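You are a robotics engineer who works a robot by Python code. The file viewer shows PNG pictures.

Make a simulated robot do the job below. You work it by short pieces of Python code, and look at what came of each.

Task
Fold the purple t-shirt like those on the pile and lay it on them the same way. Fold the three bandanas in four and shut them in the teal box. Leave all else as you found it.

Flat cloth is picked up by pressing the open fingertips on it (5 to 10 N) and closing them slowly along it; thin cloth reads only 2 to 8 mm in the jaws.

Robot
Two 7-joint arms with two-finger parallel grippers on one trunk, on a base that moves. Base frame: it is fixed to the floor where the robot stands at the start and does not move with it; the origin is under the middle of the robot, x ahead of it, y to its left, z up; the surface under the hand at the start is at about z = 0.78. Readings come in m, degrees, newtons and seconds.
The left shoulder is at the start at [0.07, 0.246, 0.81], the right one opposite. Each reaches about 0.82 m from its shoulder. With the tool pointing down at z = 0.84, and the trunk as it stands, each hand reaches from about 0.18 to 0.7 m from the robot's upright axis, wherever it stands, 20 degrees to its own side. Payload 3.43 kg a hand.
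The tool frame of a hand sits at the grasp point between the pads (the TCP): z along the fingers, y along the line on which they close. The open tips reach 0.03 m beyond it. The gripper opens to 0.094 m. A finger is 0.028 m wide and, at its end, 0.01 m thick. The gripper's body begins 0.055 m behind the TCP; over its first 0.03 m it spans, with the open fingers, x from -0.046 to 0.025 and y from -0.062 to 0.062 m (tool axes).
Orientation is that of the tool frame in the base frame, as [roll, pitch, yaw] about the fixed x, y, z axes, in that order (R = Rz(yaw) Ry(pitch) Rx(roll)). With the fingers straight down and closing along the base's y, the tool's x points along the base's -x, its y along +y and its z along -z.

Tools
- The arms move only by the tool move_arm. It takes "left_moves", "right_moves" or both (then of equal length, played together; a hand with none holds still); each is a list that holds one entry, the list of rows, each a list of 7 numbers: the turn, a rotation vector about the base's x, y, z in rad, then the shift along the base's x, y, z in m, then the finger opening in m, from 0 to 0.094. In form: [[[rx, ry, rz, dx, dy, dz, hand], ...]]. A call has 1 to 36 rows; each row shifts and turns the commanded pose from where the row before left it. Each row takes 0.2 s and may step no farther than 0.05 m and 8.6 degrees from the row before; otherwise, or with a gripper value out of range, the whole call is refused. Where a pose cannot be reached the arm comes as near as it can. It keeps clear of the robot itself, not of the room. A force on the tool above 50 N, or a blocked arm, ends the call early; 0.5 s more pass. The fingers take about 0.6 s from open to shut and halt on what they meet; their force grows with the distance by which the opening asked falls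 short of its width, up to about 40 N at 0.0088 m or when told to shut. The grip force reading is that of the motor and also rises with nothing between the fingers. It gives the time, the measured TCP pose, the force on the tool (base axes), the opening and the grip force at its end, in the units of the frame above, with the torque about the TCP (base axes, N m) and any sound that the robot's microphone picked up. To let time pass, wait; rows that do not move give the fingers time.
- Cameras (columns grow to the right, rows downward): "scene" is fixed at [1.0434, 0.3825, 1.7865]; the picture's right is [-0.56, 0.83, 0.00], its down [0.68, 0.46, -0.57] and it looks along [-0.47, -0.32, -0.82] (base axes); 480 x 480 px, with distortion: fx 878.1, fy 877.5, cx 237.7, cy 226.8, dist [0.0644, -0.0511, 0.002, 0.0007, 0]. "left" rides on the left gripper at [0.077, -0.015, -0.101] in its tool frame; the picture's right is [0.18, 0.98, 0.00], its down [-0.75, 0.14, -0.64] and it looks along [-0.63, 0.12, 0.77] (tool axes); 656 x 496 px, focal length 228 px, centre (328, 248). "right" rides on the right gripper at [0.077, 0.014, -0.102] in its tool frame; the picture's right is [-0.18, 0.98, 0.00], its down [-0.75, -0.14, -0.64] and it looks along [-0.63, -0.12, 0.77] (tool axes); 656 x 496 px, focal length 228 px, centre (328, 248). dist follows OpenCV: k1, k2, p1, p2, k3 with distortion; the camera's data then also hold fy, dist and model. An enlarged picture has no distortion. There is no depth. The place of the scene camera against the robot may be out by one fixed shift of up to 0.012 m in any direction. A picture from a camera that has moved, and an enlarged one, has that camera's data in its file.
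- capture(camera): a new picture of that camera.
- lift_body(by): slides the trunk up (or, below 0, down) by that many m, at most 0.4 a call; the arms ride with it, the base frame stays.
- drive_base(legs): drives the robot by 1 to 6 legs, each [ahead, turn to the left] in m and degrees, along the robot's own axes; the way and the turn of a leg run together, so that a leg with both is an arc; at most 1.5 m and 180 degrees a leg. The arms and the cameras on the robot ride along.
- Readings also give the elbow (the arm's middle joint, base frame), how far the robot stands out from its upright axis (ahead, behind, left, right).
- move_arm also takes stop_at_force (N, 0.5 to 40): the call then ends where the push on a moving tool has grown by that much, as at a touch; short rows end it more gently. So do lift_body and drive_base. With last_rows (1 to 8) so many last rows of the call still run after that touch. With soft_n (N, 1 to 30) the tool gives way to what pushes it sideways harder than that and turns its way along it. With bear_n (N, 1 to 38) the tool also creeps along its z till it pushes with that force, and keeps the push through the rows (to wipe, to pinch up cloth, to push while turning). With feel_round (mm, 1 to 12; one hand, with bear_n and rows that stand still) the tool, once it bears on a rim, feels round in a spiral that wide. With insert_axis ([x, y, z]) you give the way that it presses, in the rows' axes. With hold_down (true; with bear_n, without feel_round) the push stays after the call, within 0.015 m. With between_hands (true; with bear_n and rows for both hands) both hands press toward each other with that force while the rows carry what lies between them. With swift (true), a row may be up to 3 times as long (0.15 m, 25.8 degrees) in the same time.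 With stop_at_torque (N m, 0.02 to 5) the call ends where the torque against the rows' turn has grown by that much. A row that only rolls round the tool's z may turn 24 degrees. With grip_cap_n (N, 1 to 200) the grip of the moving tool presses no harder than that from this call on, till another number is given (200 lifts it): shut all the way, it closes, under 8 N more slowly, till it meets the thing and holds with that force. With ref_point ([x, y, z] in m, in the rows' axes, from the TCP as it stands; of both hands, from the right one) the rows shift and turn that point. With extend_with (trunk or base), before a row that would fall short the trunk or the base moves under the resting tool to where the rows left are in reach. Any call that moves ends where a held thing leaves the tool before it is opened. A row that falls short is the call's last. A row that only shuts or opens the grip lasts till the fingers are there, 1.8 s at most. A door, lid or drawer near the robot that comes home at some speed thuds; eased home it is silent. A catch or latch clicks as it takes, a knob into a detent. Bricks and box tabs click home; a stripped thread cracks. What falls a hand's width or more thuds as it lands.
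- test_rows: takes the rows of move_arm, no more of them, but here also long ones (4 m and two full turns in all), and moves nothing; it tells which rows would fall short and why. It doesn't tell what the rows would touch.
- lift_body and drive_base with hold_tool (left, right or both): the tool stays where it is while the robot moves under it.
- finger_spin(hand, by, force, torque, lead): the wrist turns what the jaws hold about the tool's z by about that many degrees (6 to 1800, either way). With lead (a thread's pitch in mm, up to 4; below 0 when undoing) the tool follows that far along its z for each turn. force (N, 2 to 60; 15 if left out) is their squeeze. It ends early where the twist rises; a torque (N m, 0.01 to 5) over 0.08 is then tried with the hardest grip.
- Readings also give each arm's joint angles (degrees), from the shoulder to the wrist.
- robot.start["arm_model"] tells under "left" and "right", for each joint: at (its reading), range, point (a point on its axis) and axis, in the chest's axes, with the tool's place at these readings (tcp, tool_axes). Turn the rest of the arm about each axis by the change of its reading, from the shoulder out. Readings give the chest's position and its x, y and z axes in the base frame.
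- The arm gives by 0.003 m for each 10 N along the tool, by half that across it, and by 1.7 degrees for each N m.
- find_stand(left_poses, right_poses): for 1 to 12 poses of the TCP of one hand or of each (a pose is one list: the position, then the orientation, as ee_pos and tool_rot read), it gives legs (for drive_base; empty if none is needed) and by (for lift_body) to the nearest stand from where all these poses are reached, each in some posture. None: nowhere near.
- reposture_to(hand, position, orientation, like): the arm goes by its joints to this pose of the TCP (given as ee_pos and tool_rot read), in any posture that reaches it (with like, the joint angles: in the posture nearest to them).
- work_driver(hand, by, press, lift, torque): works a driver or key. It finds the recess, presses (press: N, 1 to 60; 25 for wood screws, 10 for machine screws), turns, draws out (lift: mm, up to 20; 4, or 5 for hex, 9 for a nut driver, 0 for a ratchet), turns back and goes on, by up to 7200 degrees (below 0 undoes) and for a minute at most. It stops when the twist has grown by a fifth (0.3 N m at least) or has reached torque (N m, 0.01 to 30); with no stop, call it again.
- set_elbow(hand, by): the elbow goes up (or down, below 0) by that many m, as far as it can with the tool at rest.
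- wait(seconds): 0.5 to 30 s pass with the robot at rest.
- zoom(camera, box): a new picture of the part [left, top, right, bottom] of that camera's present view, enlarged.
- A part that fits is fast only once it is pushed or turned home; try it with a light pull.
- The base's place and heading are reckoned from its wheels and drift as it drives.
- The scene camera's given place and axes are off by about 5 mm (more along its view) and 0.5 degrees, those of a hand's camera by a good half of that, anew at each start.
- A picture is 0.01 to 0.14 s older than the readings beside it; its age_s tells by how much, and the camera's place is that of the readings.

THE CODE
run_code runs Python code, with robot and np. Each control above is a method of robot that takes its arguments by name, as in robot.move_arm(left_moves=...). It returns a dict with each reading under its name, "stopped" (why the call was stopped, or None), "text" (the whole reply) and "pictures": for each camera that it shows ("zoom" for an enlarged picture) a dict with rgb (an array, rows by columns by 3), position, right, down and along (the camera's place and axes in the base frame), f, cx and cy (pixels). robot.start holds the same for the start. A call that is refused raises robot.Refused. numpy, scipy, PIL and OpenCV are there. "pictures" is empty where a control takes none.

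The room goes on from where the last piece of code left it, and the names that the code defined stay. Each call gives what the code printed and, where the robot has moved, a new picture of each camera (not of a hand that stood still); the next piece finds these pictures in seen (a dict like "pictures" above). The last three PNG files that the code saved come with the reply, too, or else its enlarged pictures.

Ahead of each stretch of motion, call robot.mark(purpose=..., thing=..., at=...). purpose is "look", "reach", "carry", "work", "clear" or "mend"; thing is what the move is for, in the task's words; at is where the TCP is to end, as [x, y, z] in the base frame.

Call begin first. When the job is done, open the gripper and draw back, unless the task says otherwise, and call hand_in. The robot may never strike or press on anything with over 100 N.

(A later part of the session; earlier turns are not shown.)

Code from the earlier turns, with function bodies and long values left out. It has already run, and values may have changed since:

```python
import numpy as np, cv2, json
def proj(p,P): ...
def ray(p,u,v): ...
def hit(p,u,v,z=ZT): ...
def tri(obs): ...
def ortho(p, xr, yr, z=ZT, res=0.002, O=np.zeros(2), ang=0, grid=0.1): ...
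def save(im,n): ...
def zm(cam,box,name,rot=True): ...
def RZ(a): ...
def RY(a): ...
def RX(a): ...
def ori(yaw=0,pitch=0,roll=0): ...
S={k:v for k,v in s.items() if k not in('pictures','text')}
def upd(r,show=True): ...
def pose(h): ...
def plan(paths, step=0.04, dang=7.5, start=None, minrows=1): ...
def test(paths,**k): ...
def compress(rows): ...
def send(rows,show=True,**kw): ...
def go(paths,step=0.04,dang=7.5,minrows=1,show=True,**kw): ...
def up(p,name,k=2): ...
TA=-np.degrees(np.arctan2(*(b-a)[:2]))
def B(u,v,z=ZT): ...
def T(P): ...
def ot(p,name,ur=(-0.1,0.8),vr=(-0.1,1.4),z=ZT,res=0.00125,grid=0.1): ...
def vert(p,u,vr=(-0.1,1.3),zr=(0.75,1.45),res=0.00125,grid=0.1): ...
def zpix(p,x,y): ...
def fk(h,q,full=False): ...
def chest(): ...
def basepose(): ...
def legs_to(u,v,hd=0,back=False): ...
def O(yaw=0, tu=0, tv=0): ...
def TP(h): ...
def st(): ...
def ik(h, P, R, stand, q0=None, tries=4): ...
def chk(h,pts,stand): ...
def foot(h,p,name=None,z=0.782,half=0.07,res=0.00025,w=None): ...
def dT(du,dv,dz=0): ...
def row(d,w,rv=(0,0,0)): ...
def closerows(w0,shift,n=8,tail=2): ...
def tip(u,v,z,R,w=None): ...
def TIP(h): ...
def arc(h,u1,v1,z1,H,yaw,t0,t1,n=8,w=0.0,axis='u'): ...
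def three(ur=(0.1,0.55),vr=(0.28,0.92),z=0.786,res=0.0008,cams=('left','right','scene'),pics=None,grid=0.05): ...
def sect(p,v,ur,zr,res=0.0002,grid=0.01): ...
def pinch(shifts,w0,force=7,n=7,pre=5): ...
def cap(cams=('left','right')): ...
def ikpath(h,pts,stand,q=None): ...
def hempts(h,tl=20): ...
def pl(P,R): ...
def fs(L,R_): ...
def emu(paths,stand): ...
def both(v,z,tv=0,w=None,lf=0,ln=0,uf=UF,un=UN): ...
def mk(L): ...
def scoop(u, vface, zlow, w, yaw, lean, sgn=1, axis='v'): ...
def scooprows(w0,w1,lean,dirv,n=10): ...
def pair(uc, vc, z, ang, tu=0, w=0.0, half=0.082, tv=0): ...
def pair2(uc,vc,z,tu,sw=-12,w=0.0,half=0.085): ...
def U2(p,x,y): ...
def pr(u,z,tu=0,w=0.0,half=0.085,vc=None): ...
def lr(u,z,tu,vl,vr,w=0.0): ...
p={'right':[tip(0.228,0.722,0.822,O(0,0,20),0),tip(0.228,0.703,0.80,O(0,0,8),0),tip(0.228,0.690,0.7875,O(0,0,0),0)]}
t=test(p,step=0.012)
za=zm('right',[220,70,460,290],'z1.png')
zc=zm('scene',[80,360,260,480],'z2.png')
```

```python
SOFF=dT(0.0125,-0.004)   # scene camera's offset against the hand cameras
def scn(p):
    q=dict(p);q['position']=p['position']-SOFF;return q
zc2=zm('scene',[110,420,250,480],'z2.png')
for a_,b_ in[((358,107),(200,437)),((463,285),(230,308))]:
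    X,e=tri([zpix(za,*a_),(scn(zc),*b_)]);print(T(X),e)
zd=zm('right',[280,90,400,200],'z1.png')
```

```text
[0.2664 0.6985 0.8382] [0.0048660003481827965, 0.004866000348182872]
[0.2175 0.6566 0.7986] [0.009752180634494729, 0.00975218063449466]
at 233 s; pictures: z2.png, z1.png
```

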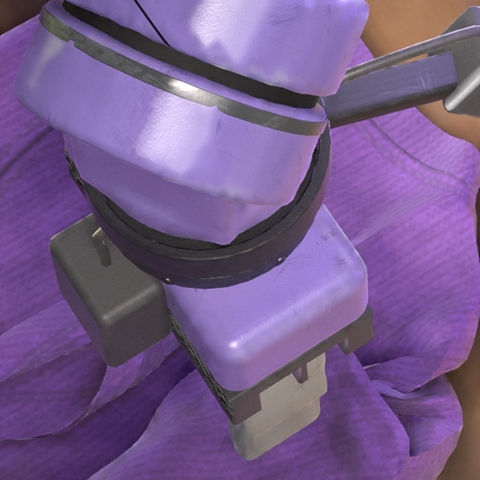

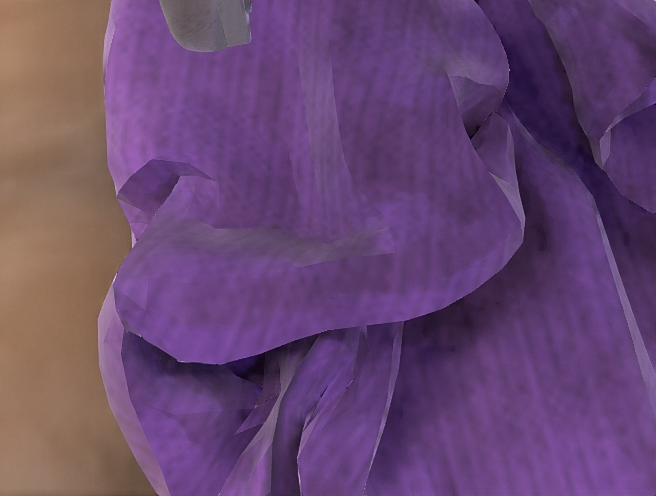

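```python
go({'right':[tip(0.224,0.697,0.82,O(0),0.04),tip(0.222,0.696,0.801,O(0),0.04)]},step=0.012)
za=zm('right',[240,120,420,260],'z1.png');zc=zm('scene',[120,400,240,480],'z2.png')
```

```text
t 234.1 stopped: None
  left [1.0861, 0.0592, 0.8304] [-174.5, 16.3, 160.1] F [-1.0, -0.7, 0.7] w 0.0041 g 7.8
  right [0.7606, 0.1319, 0.8314] [-180.0, 0.0, 158.4] F [-0.8, -0.1, 0.4] w 0.0405 g 0.0
  | right joints allow a turn about the tool's z of: [60.0, -300.0]
at 234 s; pictures: scene, right, z1.png, z2.png
```

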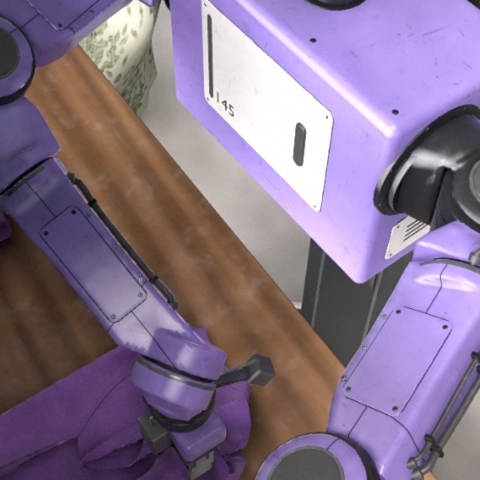

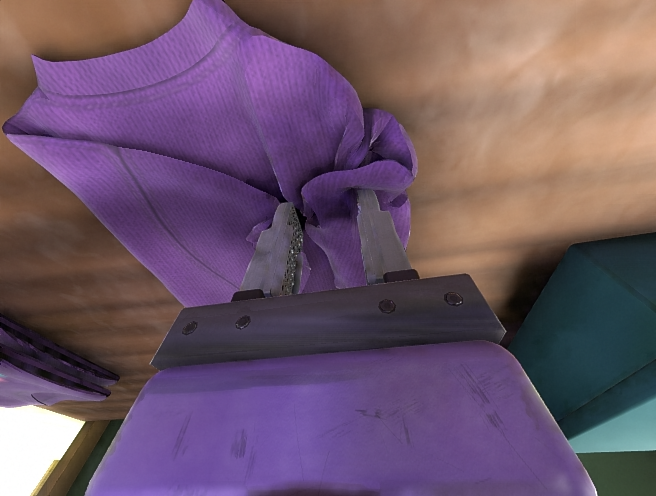

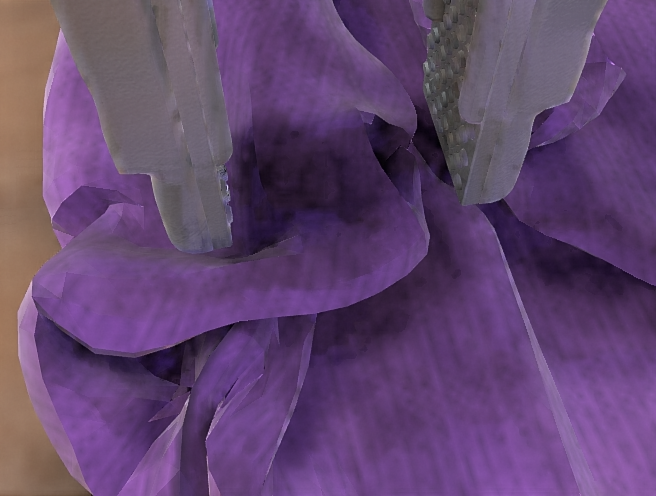

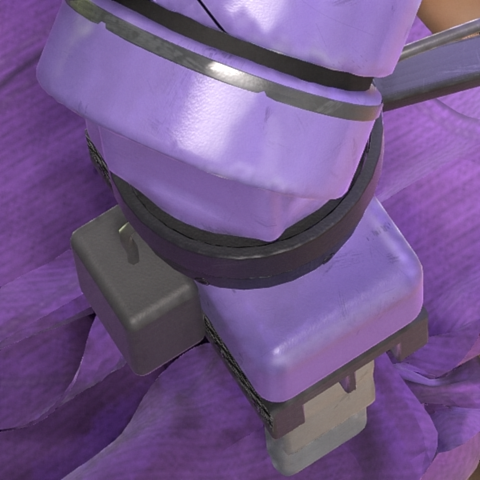

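```python
for n,a_,b_ in[('notch',(412,147),(497,112)),('corner',(428,245),(523,228)),('top corner',(33,288),(114,288)),('pleat',(495,228),(594,200)),('cuff',(360,113),(455,78))]:
    X,e=tri([zpix(za,*a_),zpix(zd,*b_)]);print(n,T(X),np.round(e,4))
```

```text
notch [0.2286 0.6799 0.7938] [0.0007 0.0007]
corner [0.2084 0.681  0.7912] [0. 0.]
top corner [0.2086 0.7503 0.8012] [0.0003 0.0003]
pleat [0.2127 0.6654 0.7842] [0. 0.]
cuff [0.2332 0.6886 0.8017] [0.0006 0.0006]
at 234 s; pictures: none, as the robot has not moved
```

```python
go({'right':[tip(0.222,0.694,0.792,O(0,0,6),0.04)]},step=0.006,show=False)
rows=[row(dT(0,0.001,-0.0003),w) for w in(0.032,0.024,0.016,0.008)]+[row([0,0,0],0)]*2
send({'right':rows});print(TIP('right'))
go({'right':[tip(0.224,0.705,0.83,O(0,0,10),0)]},step=0.012)
za=zm('right',[220,70,460,290],'z1.png')
```

```text
t 241.5 stopped: None
  left [1.086, 0.0591, 0.8304] [-174.5, 16.3, 160.1] F [-0.8, -0.4, 1.0] w 0.0041 g 7.5
  right [0.7597, 0.1315, 0.821] [174.2, 0.0, 158.1] F [-0.2, 0.1, 1.0] w 0.0067 g 4.5
  | right joints allow a turn about the tool's z of: [60.0, -300.0]
[0.2213 0.698  0.7912]
t 242.8 stopped: None
  left [1.086, 0.059, 0.8303] [-174.5, 16.3, 160.1] F [-1.3, -0.3, 0.8] w 0.0041 g 6.8
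  right [0.7644, 0.1349, 0.8587] [170.1, 0.1, 158.4] F [-0.7, -0.3, -0.9] w 0.0065 g 4.1
  | right joints allow a turn about the tool's z of: [60.0, -300.0]
at 243 s; pictures: scene, right, z1.png
```

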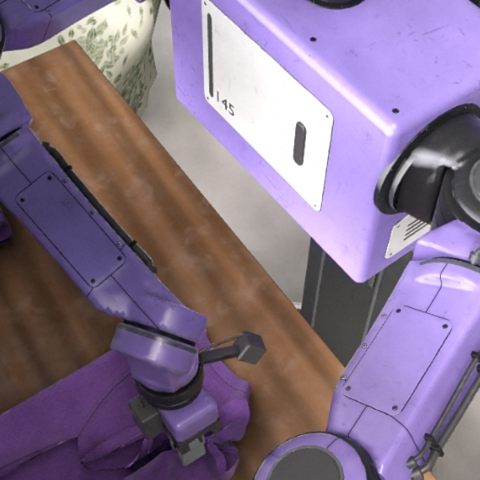

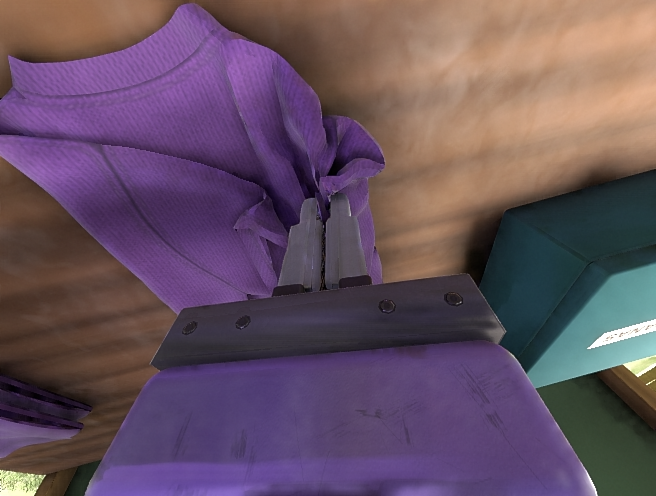

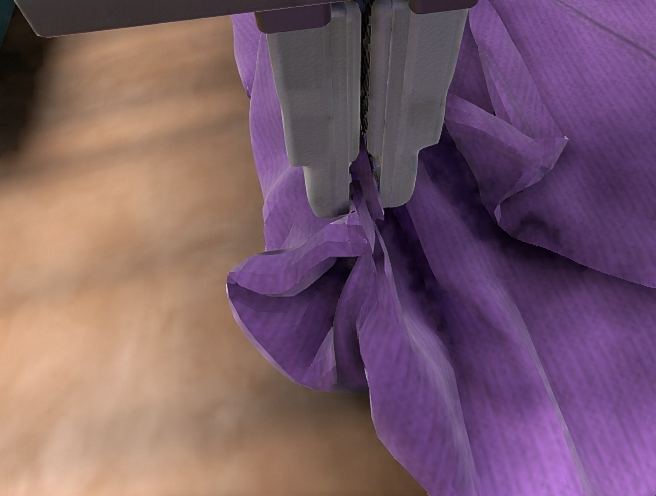

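```python
go({'right':[tip(0.226,0.733,0.868,O(0,0,22),0)]},step=0.012)
za=zm('right',[200,70,440,290],'z1.png');zc=zm('scene',[80,360,260,480],'z2.png')
```

```text
t 244.4 stopped: None
  left [1.0861, 0.0592, 0.8303] [-174.5, 16.3, 160.1] F [-1.4, -0.2, 0.9] w 0.0041 g 7.6
  right [0.7744, 0.1551, 0.8963] [157.9, -0.2, 158.3] F [-0.3, -0.6, -1.1] w 0.0065 g 4.5
  | right joints allow a turn about the tool's z of: [80.0, -290.0]
at 244 s; pictures: scene, right, z1.png, z2.png
```

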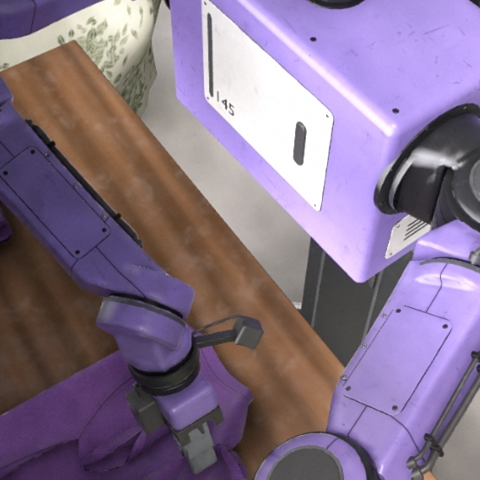

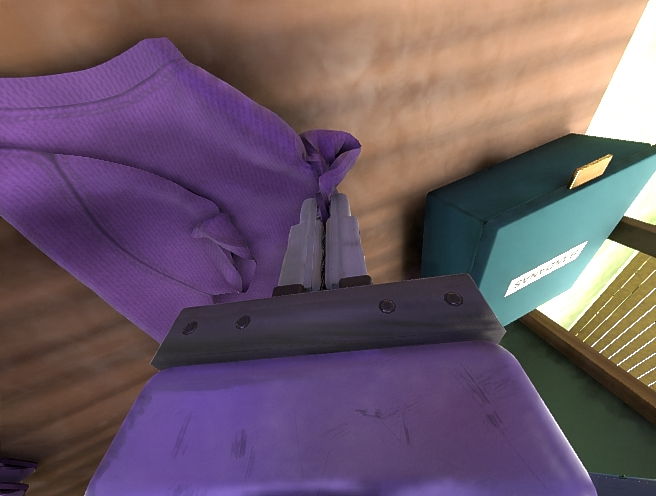

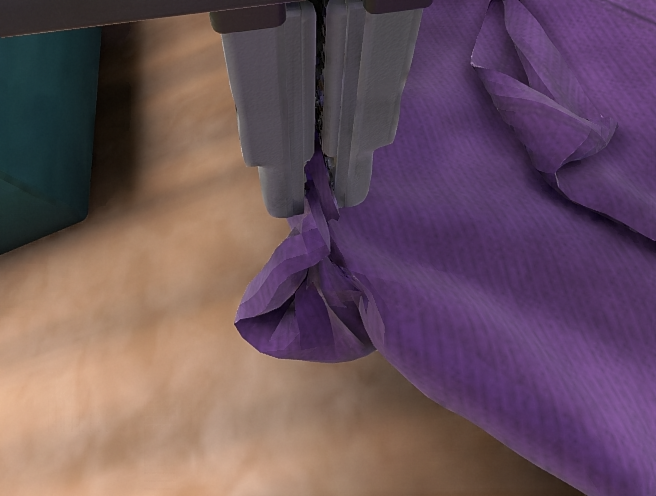

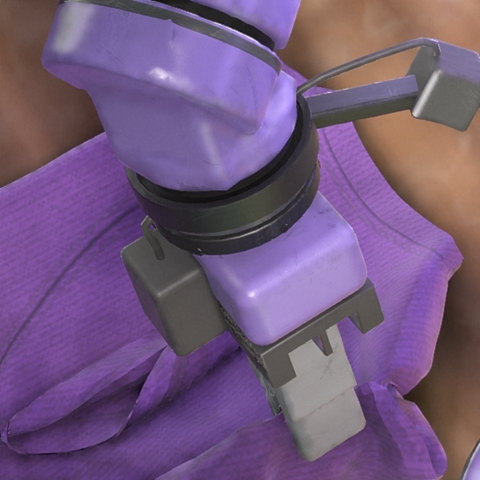

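```python
za=zm('right',[280,120,390,220],'z1.png');zc=zm('scene',[170,410,255,480],'z2.png')
pl_=robot.capture(camera='left')['pictures']['left'];up(pl_,'l.png',1)
```

```text
at 244 s; pictures: z1.png, z2.png, l.png
```

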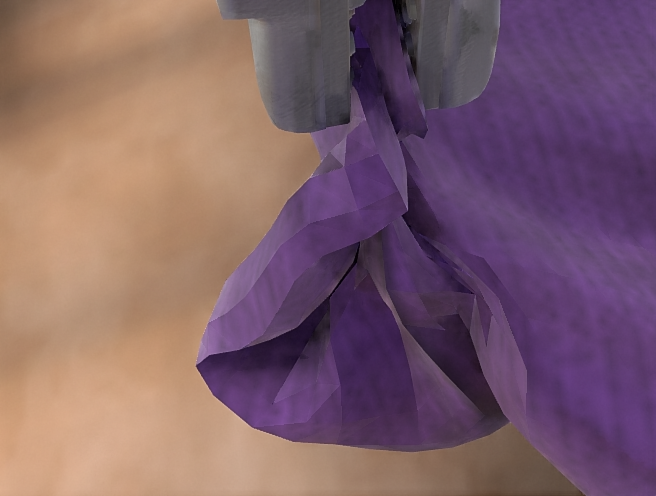

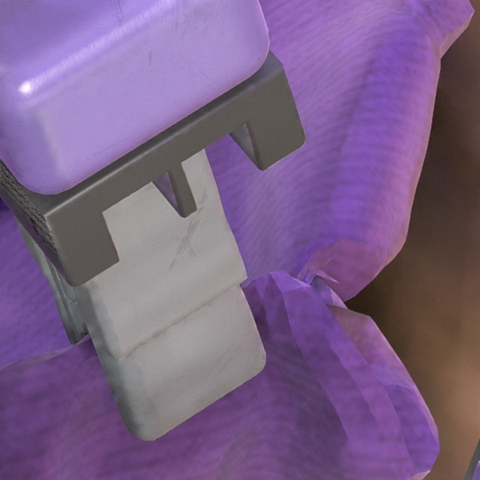

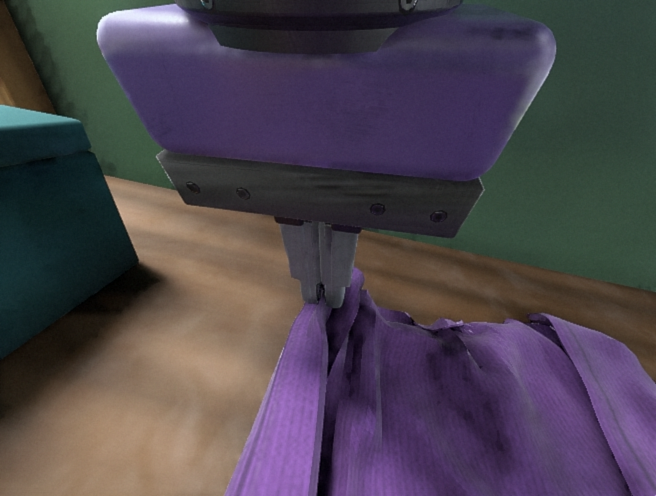

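```python
import inspect
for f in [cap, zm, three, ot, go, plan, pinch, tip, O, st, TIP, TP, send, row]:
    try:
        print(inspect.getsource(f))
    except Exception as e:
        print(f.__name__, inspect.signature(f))
st()
P=cap(['scene','left','right']) if True else None
print(type(P))
```

```text
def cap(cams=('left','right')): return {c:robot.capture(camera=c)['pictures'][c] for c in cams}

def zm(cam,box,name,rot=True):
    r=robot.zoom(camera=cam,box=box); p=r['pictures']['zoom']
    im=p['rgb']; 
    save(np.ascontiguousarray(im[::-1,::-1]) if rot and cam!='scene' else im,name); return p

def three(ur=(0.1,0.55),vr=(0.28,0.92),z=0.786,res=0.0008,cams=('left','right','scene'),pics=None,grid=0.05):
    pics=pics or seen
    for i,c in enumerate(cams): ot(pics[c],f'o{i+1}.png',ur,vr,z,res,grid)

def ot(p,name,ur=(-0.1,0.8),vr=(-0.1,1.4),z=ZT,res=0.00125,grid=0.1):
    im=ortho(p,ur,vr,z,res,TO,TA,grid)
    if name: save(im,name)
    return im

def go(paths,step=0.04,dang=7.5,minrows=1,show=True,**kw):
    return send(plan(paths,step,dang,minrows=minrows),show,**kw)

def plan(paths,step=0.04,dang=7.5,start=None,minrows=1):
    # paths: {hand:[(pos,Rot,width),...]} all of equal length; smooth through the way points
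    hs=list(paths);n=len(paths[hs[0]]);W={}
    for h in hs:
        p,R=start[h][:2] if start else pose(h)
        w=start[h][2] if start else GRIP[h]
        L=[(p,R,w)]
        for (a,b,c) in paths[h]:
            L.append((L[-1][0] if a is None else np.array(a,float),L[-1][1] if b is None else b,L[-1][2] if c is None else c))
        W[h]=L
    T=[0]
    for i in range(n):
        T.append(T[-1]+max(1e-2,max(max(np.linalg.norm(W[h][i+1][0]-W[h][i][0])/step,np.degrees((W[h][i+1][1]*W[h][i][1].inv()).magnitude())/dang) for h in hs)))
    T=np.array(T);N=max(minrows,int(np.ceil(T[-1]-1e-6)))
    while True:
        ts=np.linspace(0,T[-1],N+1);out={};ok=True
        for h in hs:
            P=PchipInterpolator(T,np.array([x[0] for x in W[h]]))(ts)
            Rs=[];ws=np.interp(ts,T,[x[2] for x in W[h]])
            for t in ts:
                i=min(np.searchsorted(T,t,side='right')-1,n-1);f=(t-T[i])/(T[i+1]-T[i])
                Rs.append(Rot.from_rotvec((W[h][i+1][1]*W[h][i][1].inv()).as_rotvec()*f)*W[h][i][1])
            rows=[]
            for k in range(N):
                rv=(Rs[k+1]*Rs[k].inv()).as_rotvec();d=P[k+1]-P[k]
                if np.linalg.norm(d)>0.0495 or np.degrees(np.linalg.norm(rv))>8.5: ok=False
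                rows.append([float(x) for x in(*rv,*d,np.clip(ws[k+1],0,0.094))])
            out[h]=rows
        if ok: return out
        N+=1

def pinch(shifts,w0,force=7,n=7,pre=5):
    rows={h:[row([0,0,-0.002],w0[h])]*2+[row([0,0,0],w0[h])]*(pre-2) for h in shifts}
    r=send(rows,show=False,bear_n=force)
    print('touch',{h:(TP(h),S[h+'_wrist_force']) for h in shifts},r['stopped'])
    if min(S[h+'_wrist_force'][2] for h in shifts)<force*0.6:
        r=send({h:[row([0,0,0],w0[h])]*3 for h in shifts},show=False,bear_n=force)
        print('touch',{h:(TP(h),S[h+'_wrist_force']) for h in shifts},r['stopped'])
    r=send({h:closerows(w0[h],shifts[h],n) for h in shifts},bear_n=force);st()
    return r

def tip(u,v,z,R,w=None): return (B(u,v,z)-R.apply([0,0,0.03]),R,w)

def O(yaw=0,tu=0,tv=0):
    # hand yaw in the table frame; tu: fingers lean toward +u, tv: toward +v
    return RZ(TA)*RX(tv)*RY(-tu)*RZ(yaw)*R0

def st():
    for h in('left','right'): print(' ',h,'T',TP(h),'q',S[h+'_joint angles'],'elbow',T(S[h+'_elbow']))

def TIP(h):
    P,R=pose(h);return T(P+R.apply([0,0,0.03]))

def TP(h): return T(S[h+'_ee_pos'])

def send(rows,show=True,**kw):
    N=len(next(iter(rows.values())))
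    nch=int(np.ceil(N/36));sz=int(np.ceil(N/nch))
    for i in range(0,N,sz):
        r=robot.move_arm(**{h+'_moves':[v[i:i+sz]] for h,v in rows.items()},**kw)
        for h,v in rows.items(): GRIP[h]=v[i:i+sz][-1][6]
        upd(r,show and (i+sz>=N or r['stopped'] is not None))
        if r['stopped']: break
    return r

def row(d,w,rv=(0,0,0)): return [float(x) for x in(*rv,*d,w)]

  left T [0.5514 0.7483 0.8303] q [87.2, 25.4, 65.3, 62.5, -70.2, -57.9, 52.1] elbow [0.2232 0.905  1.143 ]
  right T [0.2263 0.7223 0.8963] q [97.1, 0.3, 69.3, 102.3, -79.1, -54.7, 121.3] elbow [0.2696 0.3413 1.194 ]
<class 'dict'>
at 244 s; pictures: none, as the robot has not moved
```

```python
save(P['scene']['rgb'],'s.png'); save(np.ascontiguousarray(P['left']['rgb'][::-1,::-1]),'l.png'); save(np.ascontiguousarray(P['right']['rgb'][::-1,::-1]),'r.png')
```

```text
at 244 s; pictures: s.png, l.png, r.png
```

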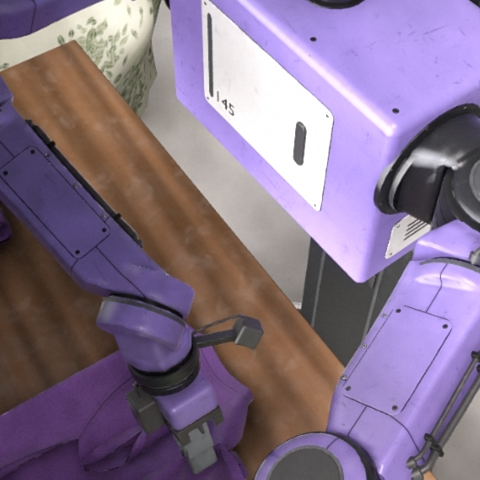

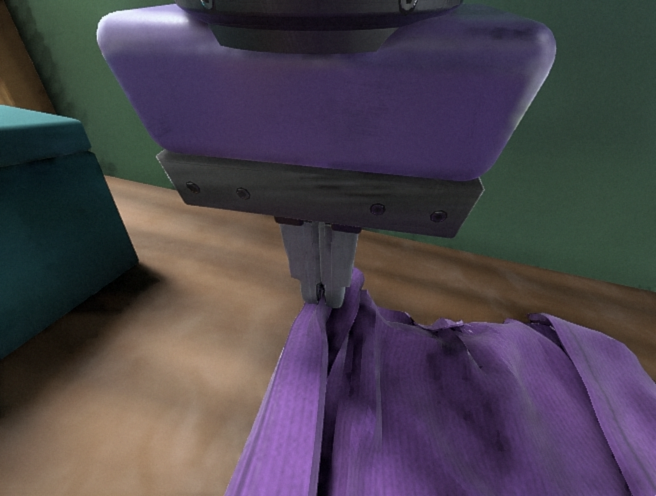

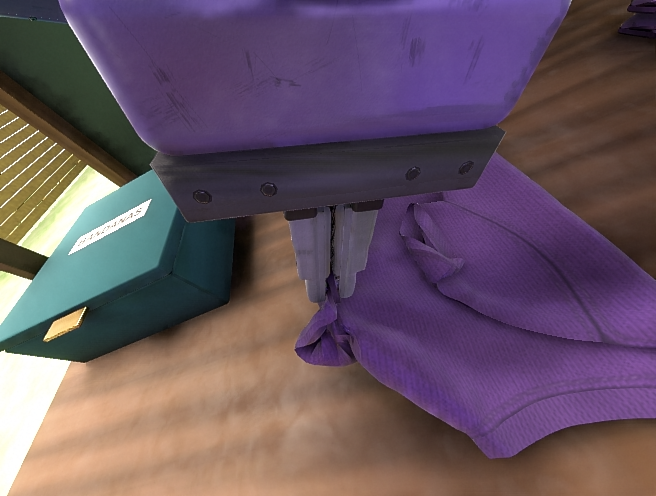

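```python
z1=zm('right',[250,240,420,400],'z1.png')
z2=zm('scene',[100,330,280,480],'z2.png')
z3=zm('left',[200,250,656,496],'z3.png')
print(TIP('left'),TIP('right'),{k:S[k] for k in S if 'open' in k or 'force' in k or 'grip' in k})
```

```text
[0.5598 0.7457 0.8016] [0.2262 0.7336 0.8685] {'left_wrist_force': [-1.4, -0.2, 0.9], 'left_grasp_force': 7.6, 'right_wrist_force': [-0.3, -0.6, -1.1], 'right_grasp_force': 4.5, 'left_mean force': [-1.08, -0.4, 1.05], 'right_mean force': [-0.21, -0.08, 1.0]}
at 244 s; pictures: z1.png, z2.png, z3.png
```

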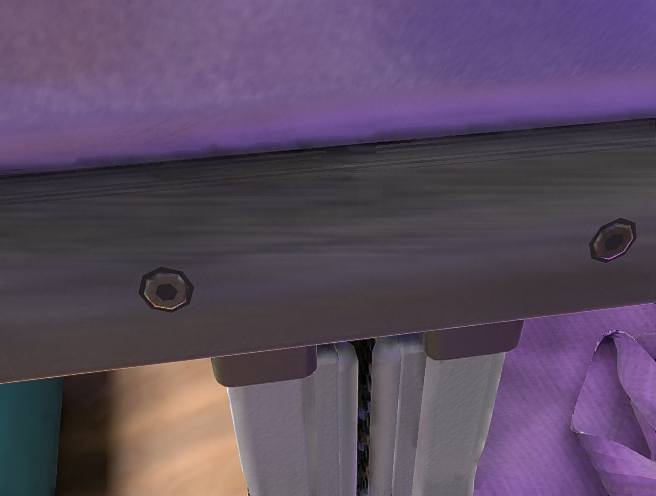

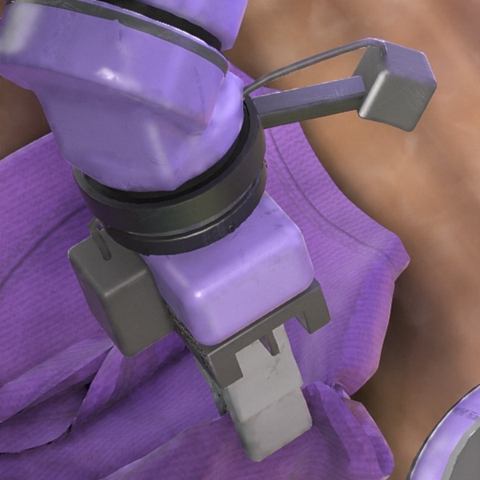

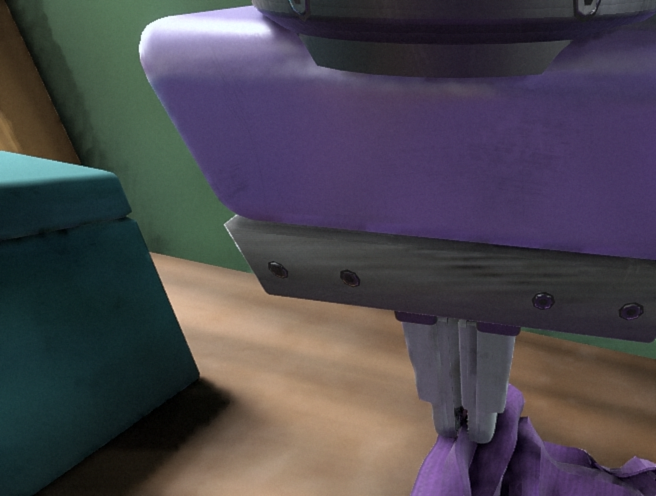

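```python
def zu(cam,box,name):
    if cam=='scene': return zm(cam,box,name)
    l,t,r,b=box
    return zm(cam,[656-r,496-b,656-l,496-t],name)
z1=zu('right',[260,260,420,380],'z1.png')
z2=zu('right',[260,160,656,470],'z2.png')
z3=zu('left',[200,230,656,496],'z3.png')
```

```text
at 244 s; pictures: z1.png, z2.png, z3.png
```

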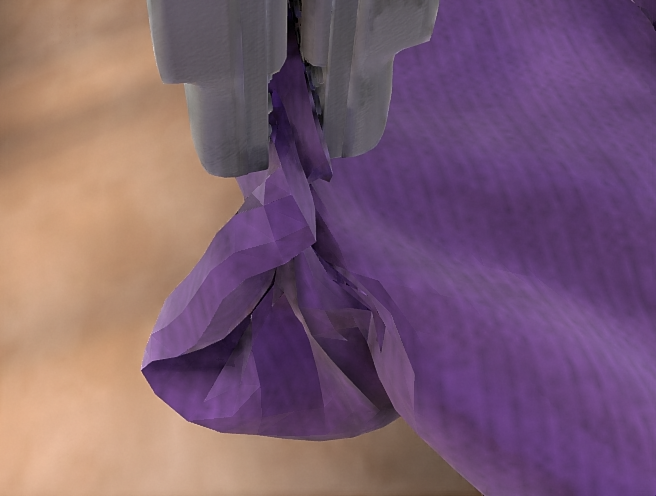

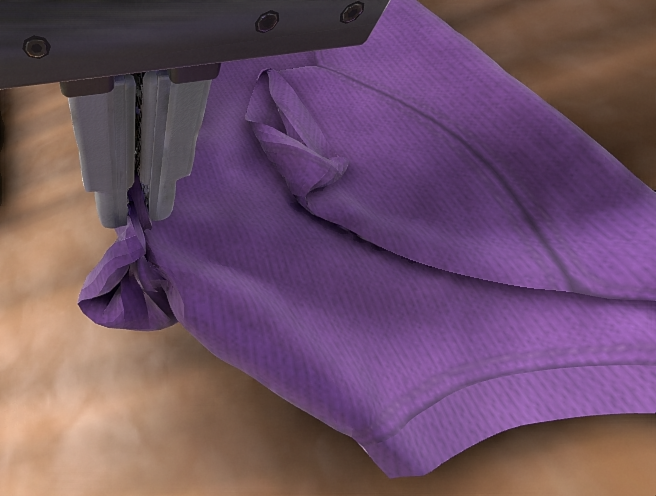

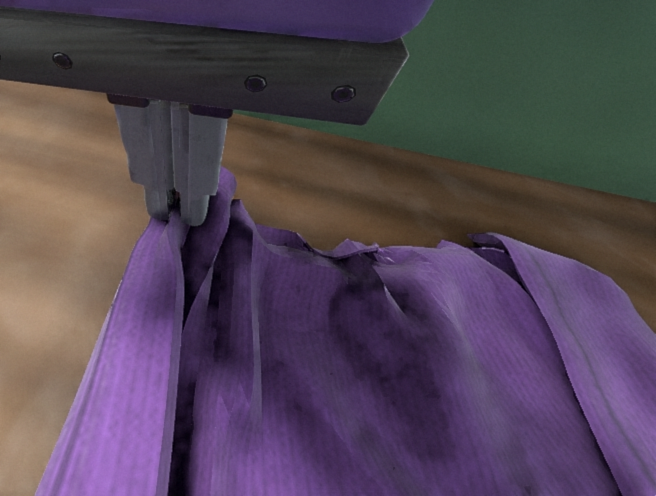

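```python
print(basepose())
for v in (0.75,0.77,0.79,0.81,0.83):
    print(v)
    test({'right':[tip(0.226,0.745,0.80,O(0,0,0),0.0),tip(0.226,v,0.785,O(0,0,0),0.0)]})
```

```text
(np.float64(-0.1008), np.float64(0.5419), np.float64(2.9686853135682973))
0.75
every row is in reach
0.77
every row is in reach
0.79
right hand would fall short: row 5 (row 5: the arm would meet the robot's body; short by 0.022 m and 0.0 degrees; the last pose is in reach with the trunk moved by -0.1 m; with extend_with the robot looks for a place from which the rows are in reach)
0.81
right hand would fall short: row 5 (row 5: the arm would meet the robot's body; short by 0.042 m and 0.0 degrees; no clear posture reaches the last pose from here; it does with the tool turned by [14.0, -6.0, 0.0] degrees about the base axes; with extend_with the robot looks for a place from which the rows are in reach)
0.83
right hand would fall short: row 5, 6 (row 5: the arm would meet the robot's body; short by 0.018 m and 0.0 degrees; no clear posture reaches the last pose from here; it does with the tool turned by [28.0, -11.0, 0.0] degrees about the base axes; with extend_with the robot looks for a place from which the rows are in reach)
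at 244 s; pictures: scene
```

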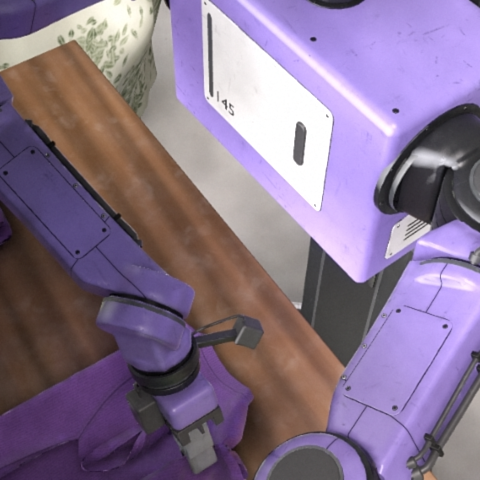

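```python
cz=S['chest position'][2]
for stand in [(-0.08,0.545,12,cz),(-0.07,0.546,13,cz),(-0.07,0.546,13,cz-0.05)]:
    print(stand)
    for v in (0.81,0.83):
        test(emu({'right':[tip(0.226,0.745,0.80,O(0,0,0),0.0),tip(0.226,v,0.785,O(0,0,0),0.0)]},stand))
    test(emu({'left':[tip(0.56,0.746,0.802,O(0,16,-5),0.0)]},stand))
    test(emu({'left':[tip(0.56,0.70,0.85,O(0,25,-10),0.0),tip(0.575,0.625,0.795,O(0,28,-20),0.0)]},stand))
```

```text
(-0.08, 0.545, 12, 1.1688)
every row is in reach
right hand would fall short: row 7 (row 7: the arm would meet the robot's body; short by 0.008 m and 0.0 degrees; the last pose is in reach with the trunk moved by -0.05 m; with extend_with the robot looks for a place from which the rows are in reach)
every row is in reach
every row is in reach
(-0.07, 0.546, 13, 1.1688)
every row is in reach
every row is in reach
every row is in reach
every row is in reach
(-0.07, 0.546, 13, 1.1188)
every row is in reach
every row is in reach
every row is in reach
every row is in reach
at 244 s; pictures: scene
```

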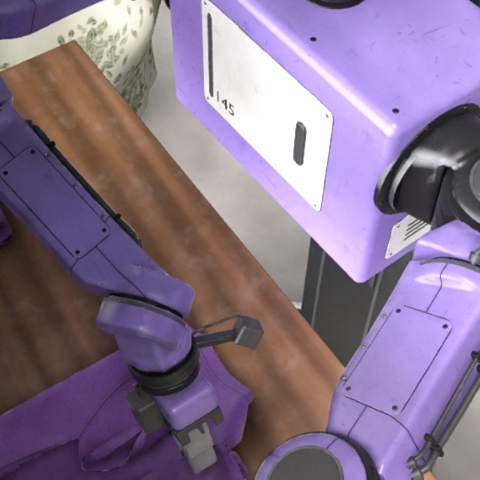

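```python
robot.mark(purpose='mend',thing='purple t-shirt: left sleeve, back caught in the pinch',at=list(map(float,B(0.226,0.745,0.816))))
r=robot.drive_base(legs=[[0.031,10]],hold_tool='both'); upd(r,True); st(); print(basepose(), TIP('left'),TIP('right'))
r=go({'right':[tip(0.226,0.744,0.83,O(0,0,8),0.0),tip(0.226,0.745,0.797,O(0,0,0),0.0)]},step=0.025)
st(); print(TIP('right'))
P=cap(['right','scene','left'])
three(ur=(0.08,0.62),vr=(0.42,0.92),cams=('right','scene','left'),pics=P)
```

```text
t 246.9 stopped: None
  left [1.0859, 0.0598, 0.8307] [-174.8, 16.1, 160.1] F [-0.8, -0.7, 0.9] w 0.0041 g 7.3
  right [0.7733, 0.1555, 0.8956] [157.8, -0.2, 158.6] F [-0.6, 0.2, -1.2] w 0.0065 g 4.3
  left T [0.551  0.7488 0.8307] q [85.5, 11.5, 67.1, 56.2, -68.9, -60.3, 50.3] elbow [0.2145 0.8972 1.134 ]
  right T [0.2251 0.7223 0.8956] q [102.2, 9.0, 65.0, 115.9, -88.7, -52.3, 138.7] elbow [0.3362 0.3688 1.217 ]
(np.float64(-0.0697), np.float64(0.5456), np.float64(13.168685313568297)) [0.5593 0.7463 0.802 ] [0.225  0.7336 0.8678]
t 248.9 stopped: None
  left [1.0859, 0.0595, 0.8306] [-174.7, 16.1, 160.1] F [-0.9, -0.9, 0.8] w 0.0041 g 7.6
  right [0.7822, 0.1764, 0.8269] [179.7, 0.0, 158.4] F [-0.7, -0.2, 0.4] w 0.0046 g 39.9
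  | right joints allow a turn about the tool's z of: [50.0, -310.0]
  left T [0.5511 0.7485 0.8306] q [85.5, 11.5, 67.1, 56.2, -69.0, -60.2, 50.3] elbow [0.2145 0.8972 1.134 ]
  right T [0.2257 0.745  0.8269] q [96.6, -11.2, 60.4, 91.2, -64.3, -69.1, 130.9] elbow [0.3067 0.4647 1.186 ]
[0.2257 0.7451 0.7969]
at 249 s; pictures: scene, right, o1.png, o2.png, o3.png
```

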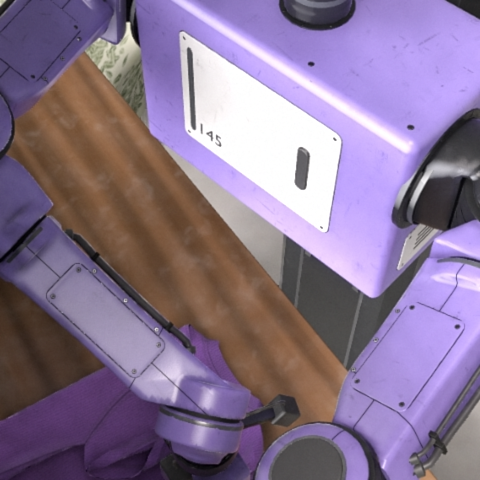

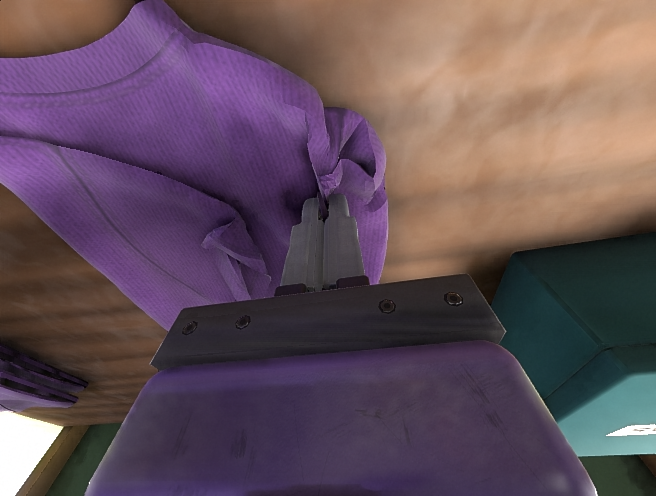

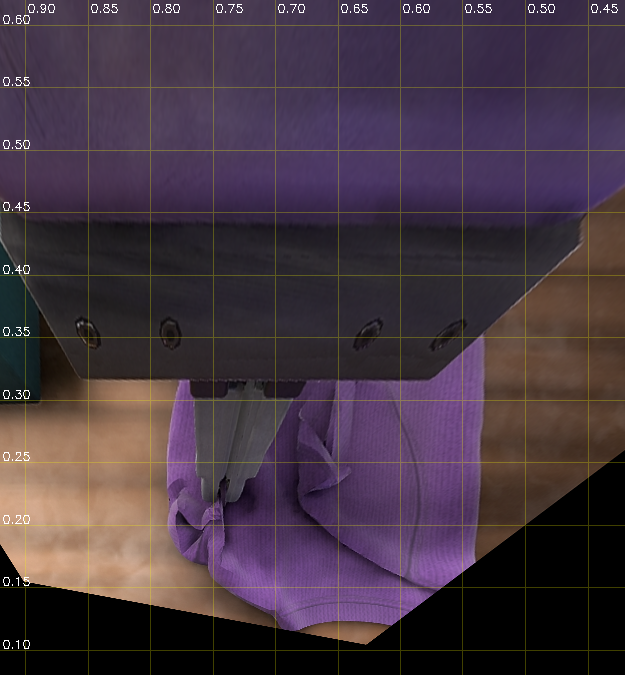

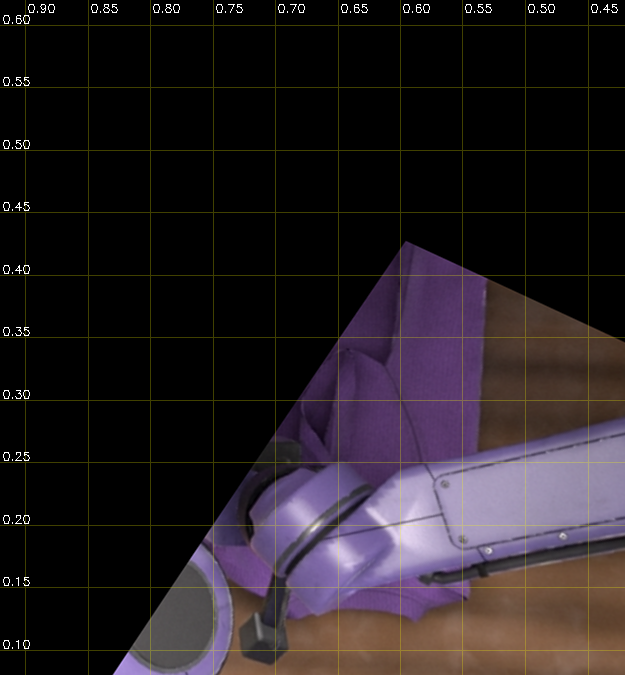

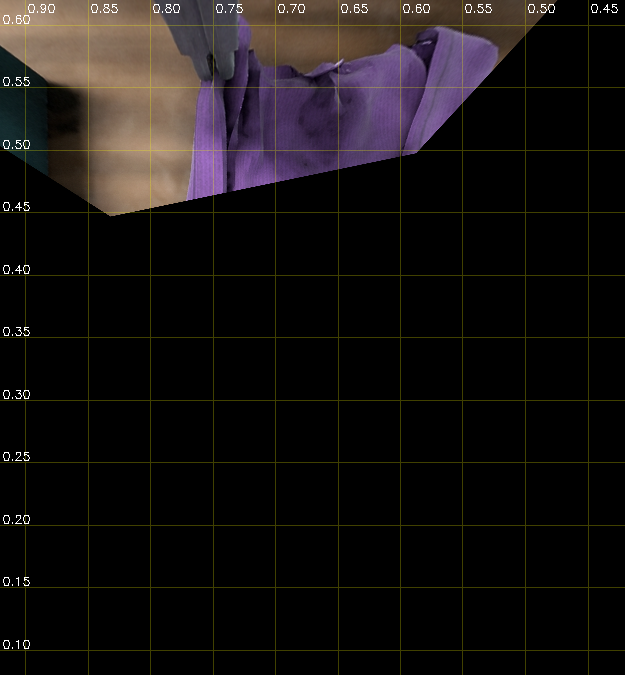

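```python
z1=zu('right',[230,230,430,420],'z1.png')
z2=zu('left',[200,230,656,496],'z3.png')
```

```text
at 249 s; pictures: z1.png, z3.png
```

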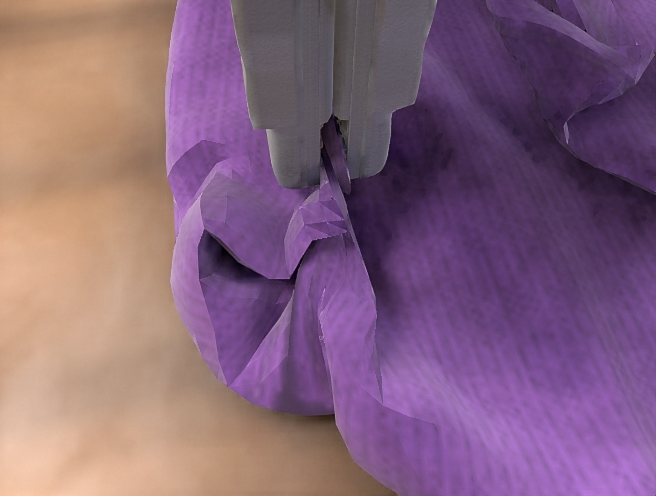

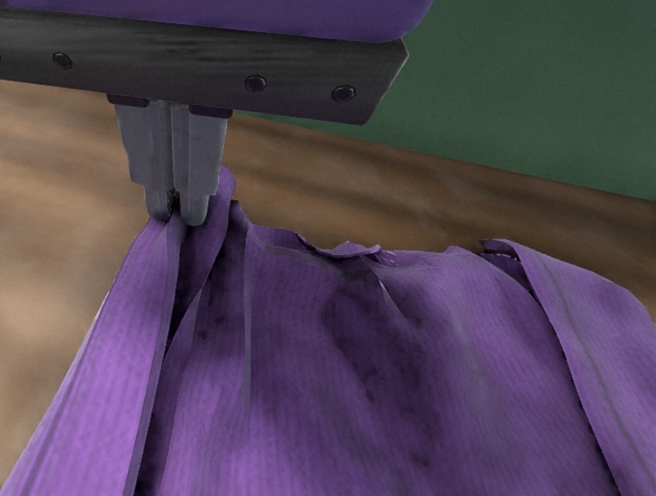

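```python
robot.mark(purpose='mend',thing='purple t-shirt: spread the left sleeve',at=list(map(float,B(0.226,0.79,0.815))))
r=send({'right':[row([0,0,-0.002],0.0)]*3+[row([0,0,0],0.0)]*2},show=False,bear_n=6)
print(TIP('right'),S['right_wrist_force'],r['stopped'])
if S['right_wrist_force'][2]<3.5:
    r=send({'right':[row([0,0,0],0.0)]*3},show=False,bear_n=6); print(TIP('right'),S['right_wrist_force'],r['stopped'])
n=9
rv=RZ(TA).apply([np.radians(1.0),0,0])
rows=[row(dT(0,0.046/n,0),0.005+0.089*(i+1)/n,rv/n) for i in range(n)]+[row([0,0,0],0.094)]
r=send({'right':rows},bear_n=6); st(); print(TIP('right'))
P=cap(['right'])
z1=zu('right',[130,200,480,460],'z1.png'); pass
save(foot('right',P['right'],half=0.11,res=0.0004),'f.png')
```

```text
[0.226  0.7454 0.7902] [-0.7, -1.0, 4.0] None
t 252.5 stopped: None
  left [1.0859, 0.0595, 0.8308] [-174.7, 16.1, 160.1] F [-0.9, -1.1, 0.7] w 0.0041 g 7.4
  right [0.7995, 0.219, 0.819] [179.2, -0.3, 158.3] F [-0.7, -0.5, 0.2] w 0.0937 g 0.0
  | right joints allow a turn about the tool's z of: [50.0, -300.0]
  left T [0.5511 0.7485 0.8308] q [85.5, 11.5, 67.1, 56.2, -69.0, -60.2, 50.3] elbow [0.2145 0.8972 1.134 ]
  right T [0.226 0.791 0.819] q [93.0, -19.1, 60.4, 78.2, -60.4, -70.5, 126.4] elbow [0.2849 0.498  1.168 ]
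[0.2259 0.7914 0.789 ]
at 252 s; pictures: scene, right, z1.png, f.png
```

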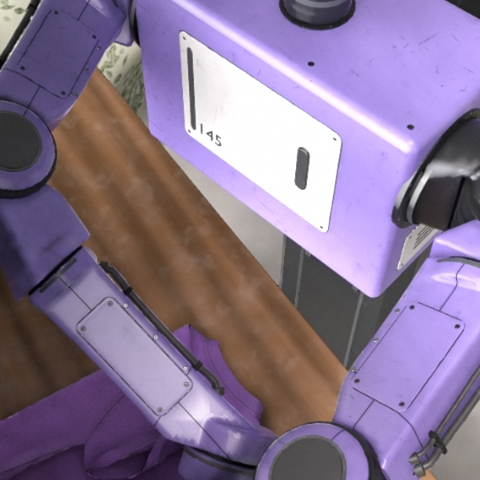

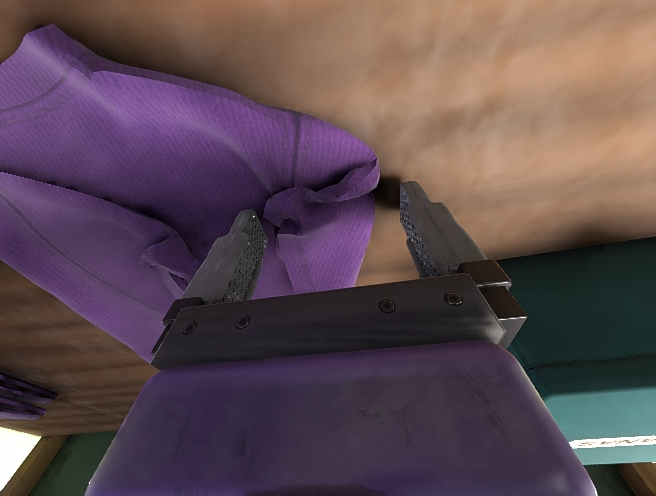

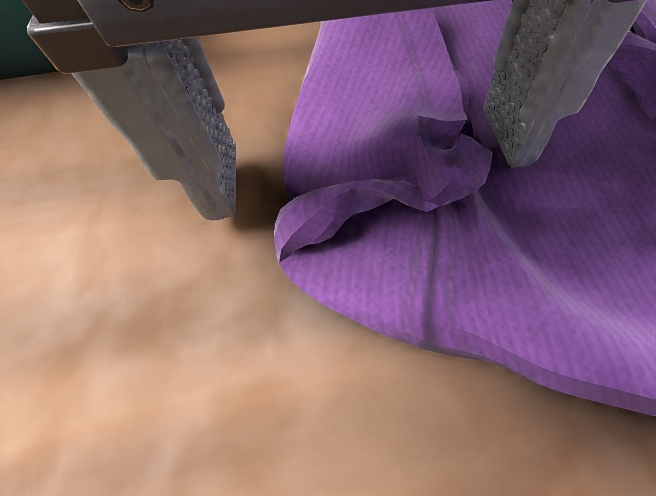

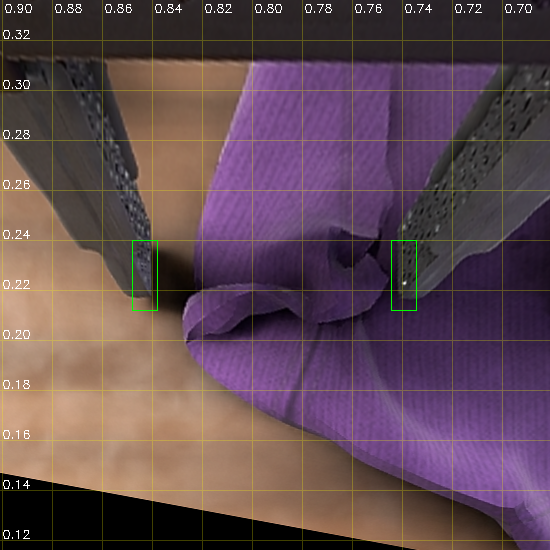

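```python
robot.mark(purpose='reach',thing='purple t-shirt: left sleeve edge',at=list(map(float,B(0.247,0.801,0.818))))
r=go({'right':[tip(0.231,0.793,0.806,O(0,0,0),0.085),tip(0.244,0.800,0.81,O(0,0,0),0.045),tip(0.248,0.801,0.796,O(0,0,0),0.03)]},step=0.012,minrows=5)
P=cap(['right'])
save(foot('right',P['right'],half=0.07,res=0.00028,z=0.785),'f.png')
```

```text
t 254.0 stopped: None
  left [1.086, 0.0594, 0.8308] [-174.7, 16.1, 160.1] F [-1.4, -1.2, 0.9] w 0.0041 g 7.5
  right [0.8237, 0.2197, 0.8257] [179.9, 0.2, 158.4] F [-0.9, -0.4, 0.1] w 0.0294 g 0.1
  | right joints allow a turn about the tool's z of: [50.0, -300.0]
at 254 s; pictures: scene, right, f.png
```

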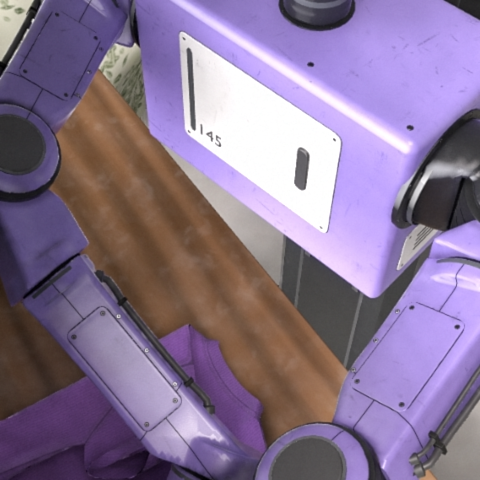

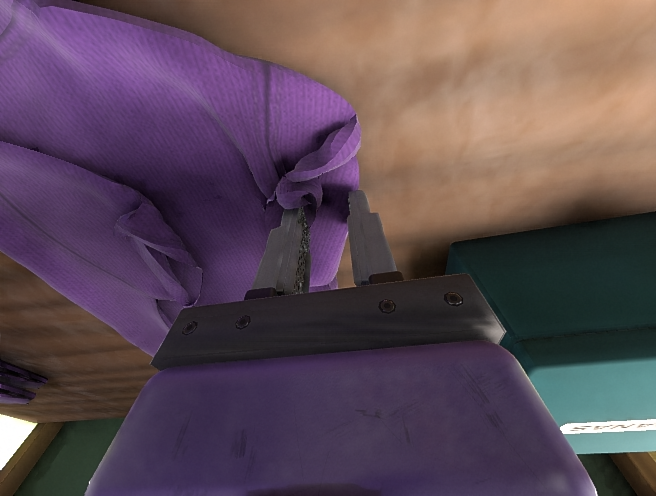

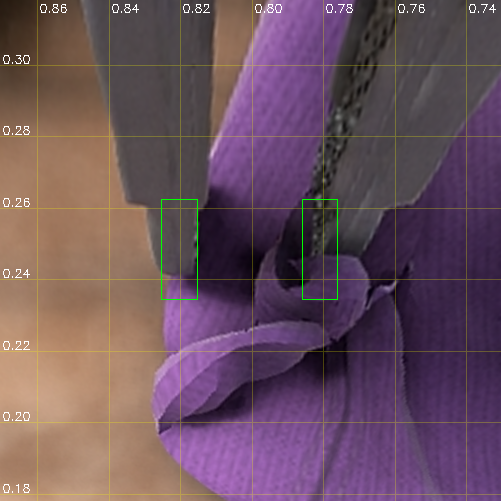

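```python
go({'right':[tip(0.252,0.7995,0.793,O(0,0,0),0.03)]},show=False)
pinch({'right':dT(0,-0.012,0)},{'right':0.03},force=7)
robot.mark(purpose='work',thing='purple t-shirt: fold the left side in',at=list(map(float,B(0.25,0.65,0.825))))
r=go({'right':[tip(0.252,0.780,0.82,O(0,0,0),0.0)],'left':[tip(0.562,0.747,0.815,O(0,18,-6),0.0)]},step=0.02)
P=cap(['right','left'])
zu('right',[180,200,480,426],'z1.png'); zu('left',[150,200,656,496],'z3.png')
```

```text
touch {'right': (array([0.2513, 0.7998, 0.8147]), [-0.5, 0.5, 7.4])} None
t 257.8 stopped: None
  left [1.0856, 0.0595, 0.831] [-174.7, 16.2, 160.1] F [-1.6, -1.1, 0.7] w 0.0041 g 7.3
  right [0.8223, 0.2076, 0.8149] [179.8, 0.1, 158.5] F [0.1, 2.1, 7.8] w 0.007 g 16.2
  | right joints allow a turn about the tool's z of: [50.0, -300.0]
  left T [0.5508 0.7484 0.831 ] q [85.6, 11.6, 67.1, 56.2, -69.0, -60.3, 50.4] elbow [0.2145 0.8972 1.134 ]
  right T [0.2514 0.7888 0.8149] q [92.5, -18.3, 59.4, 75.0, -59.0, -71.0, 122.3] elbow [0.2873 0.4946 1.164 ]
t 258.9 stopped: None
  left [1.0885, 0.06, 0.8432] [-173.6, 17.7, 160.4] F [-1.0, -0.9, 0.6] w 0.0041 g 7.5
  right [0.8198, 0.1977, 0.8472] [-179.8, -0.1, 158.0] F [0.1, 0.0, -0.7] w 0.007 g 15.6
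  | left joints allow a turn about the tool's z of: [220.0, -170.0]
  | right joints allow a turn about the tool's z of: [50.0, -310.0]
at 262 s; pictures: scene, right, left, z1.png, z3.png
```

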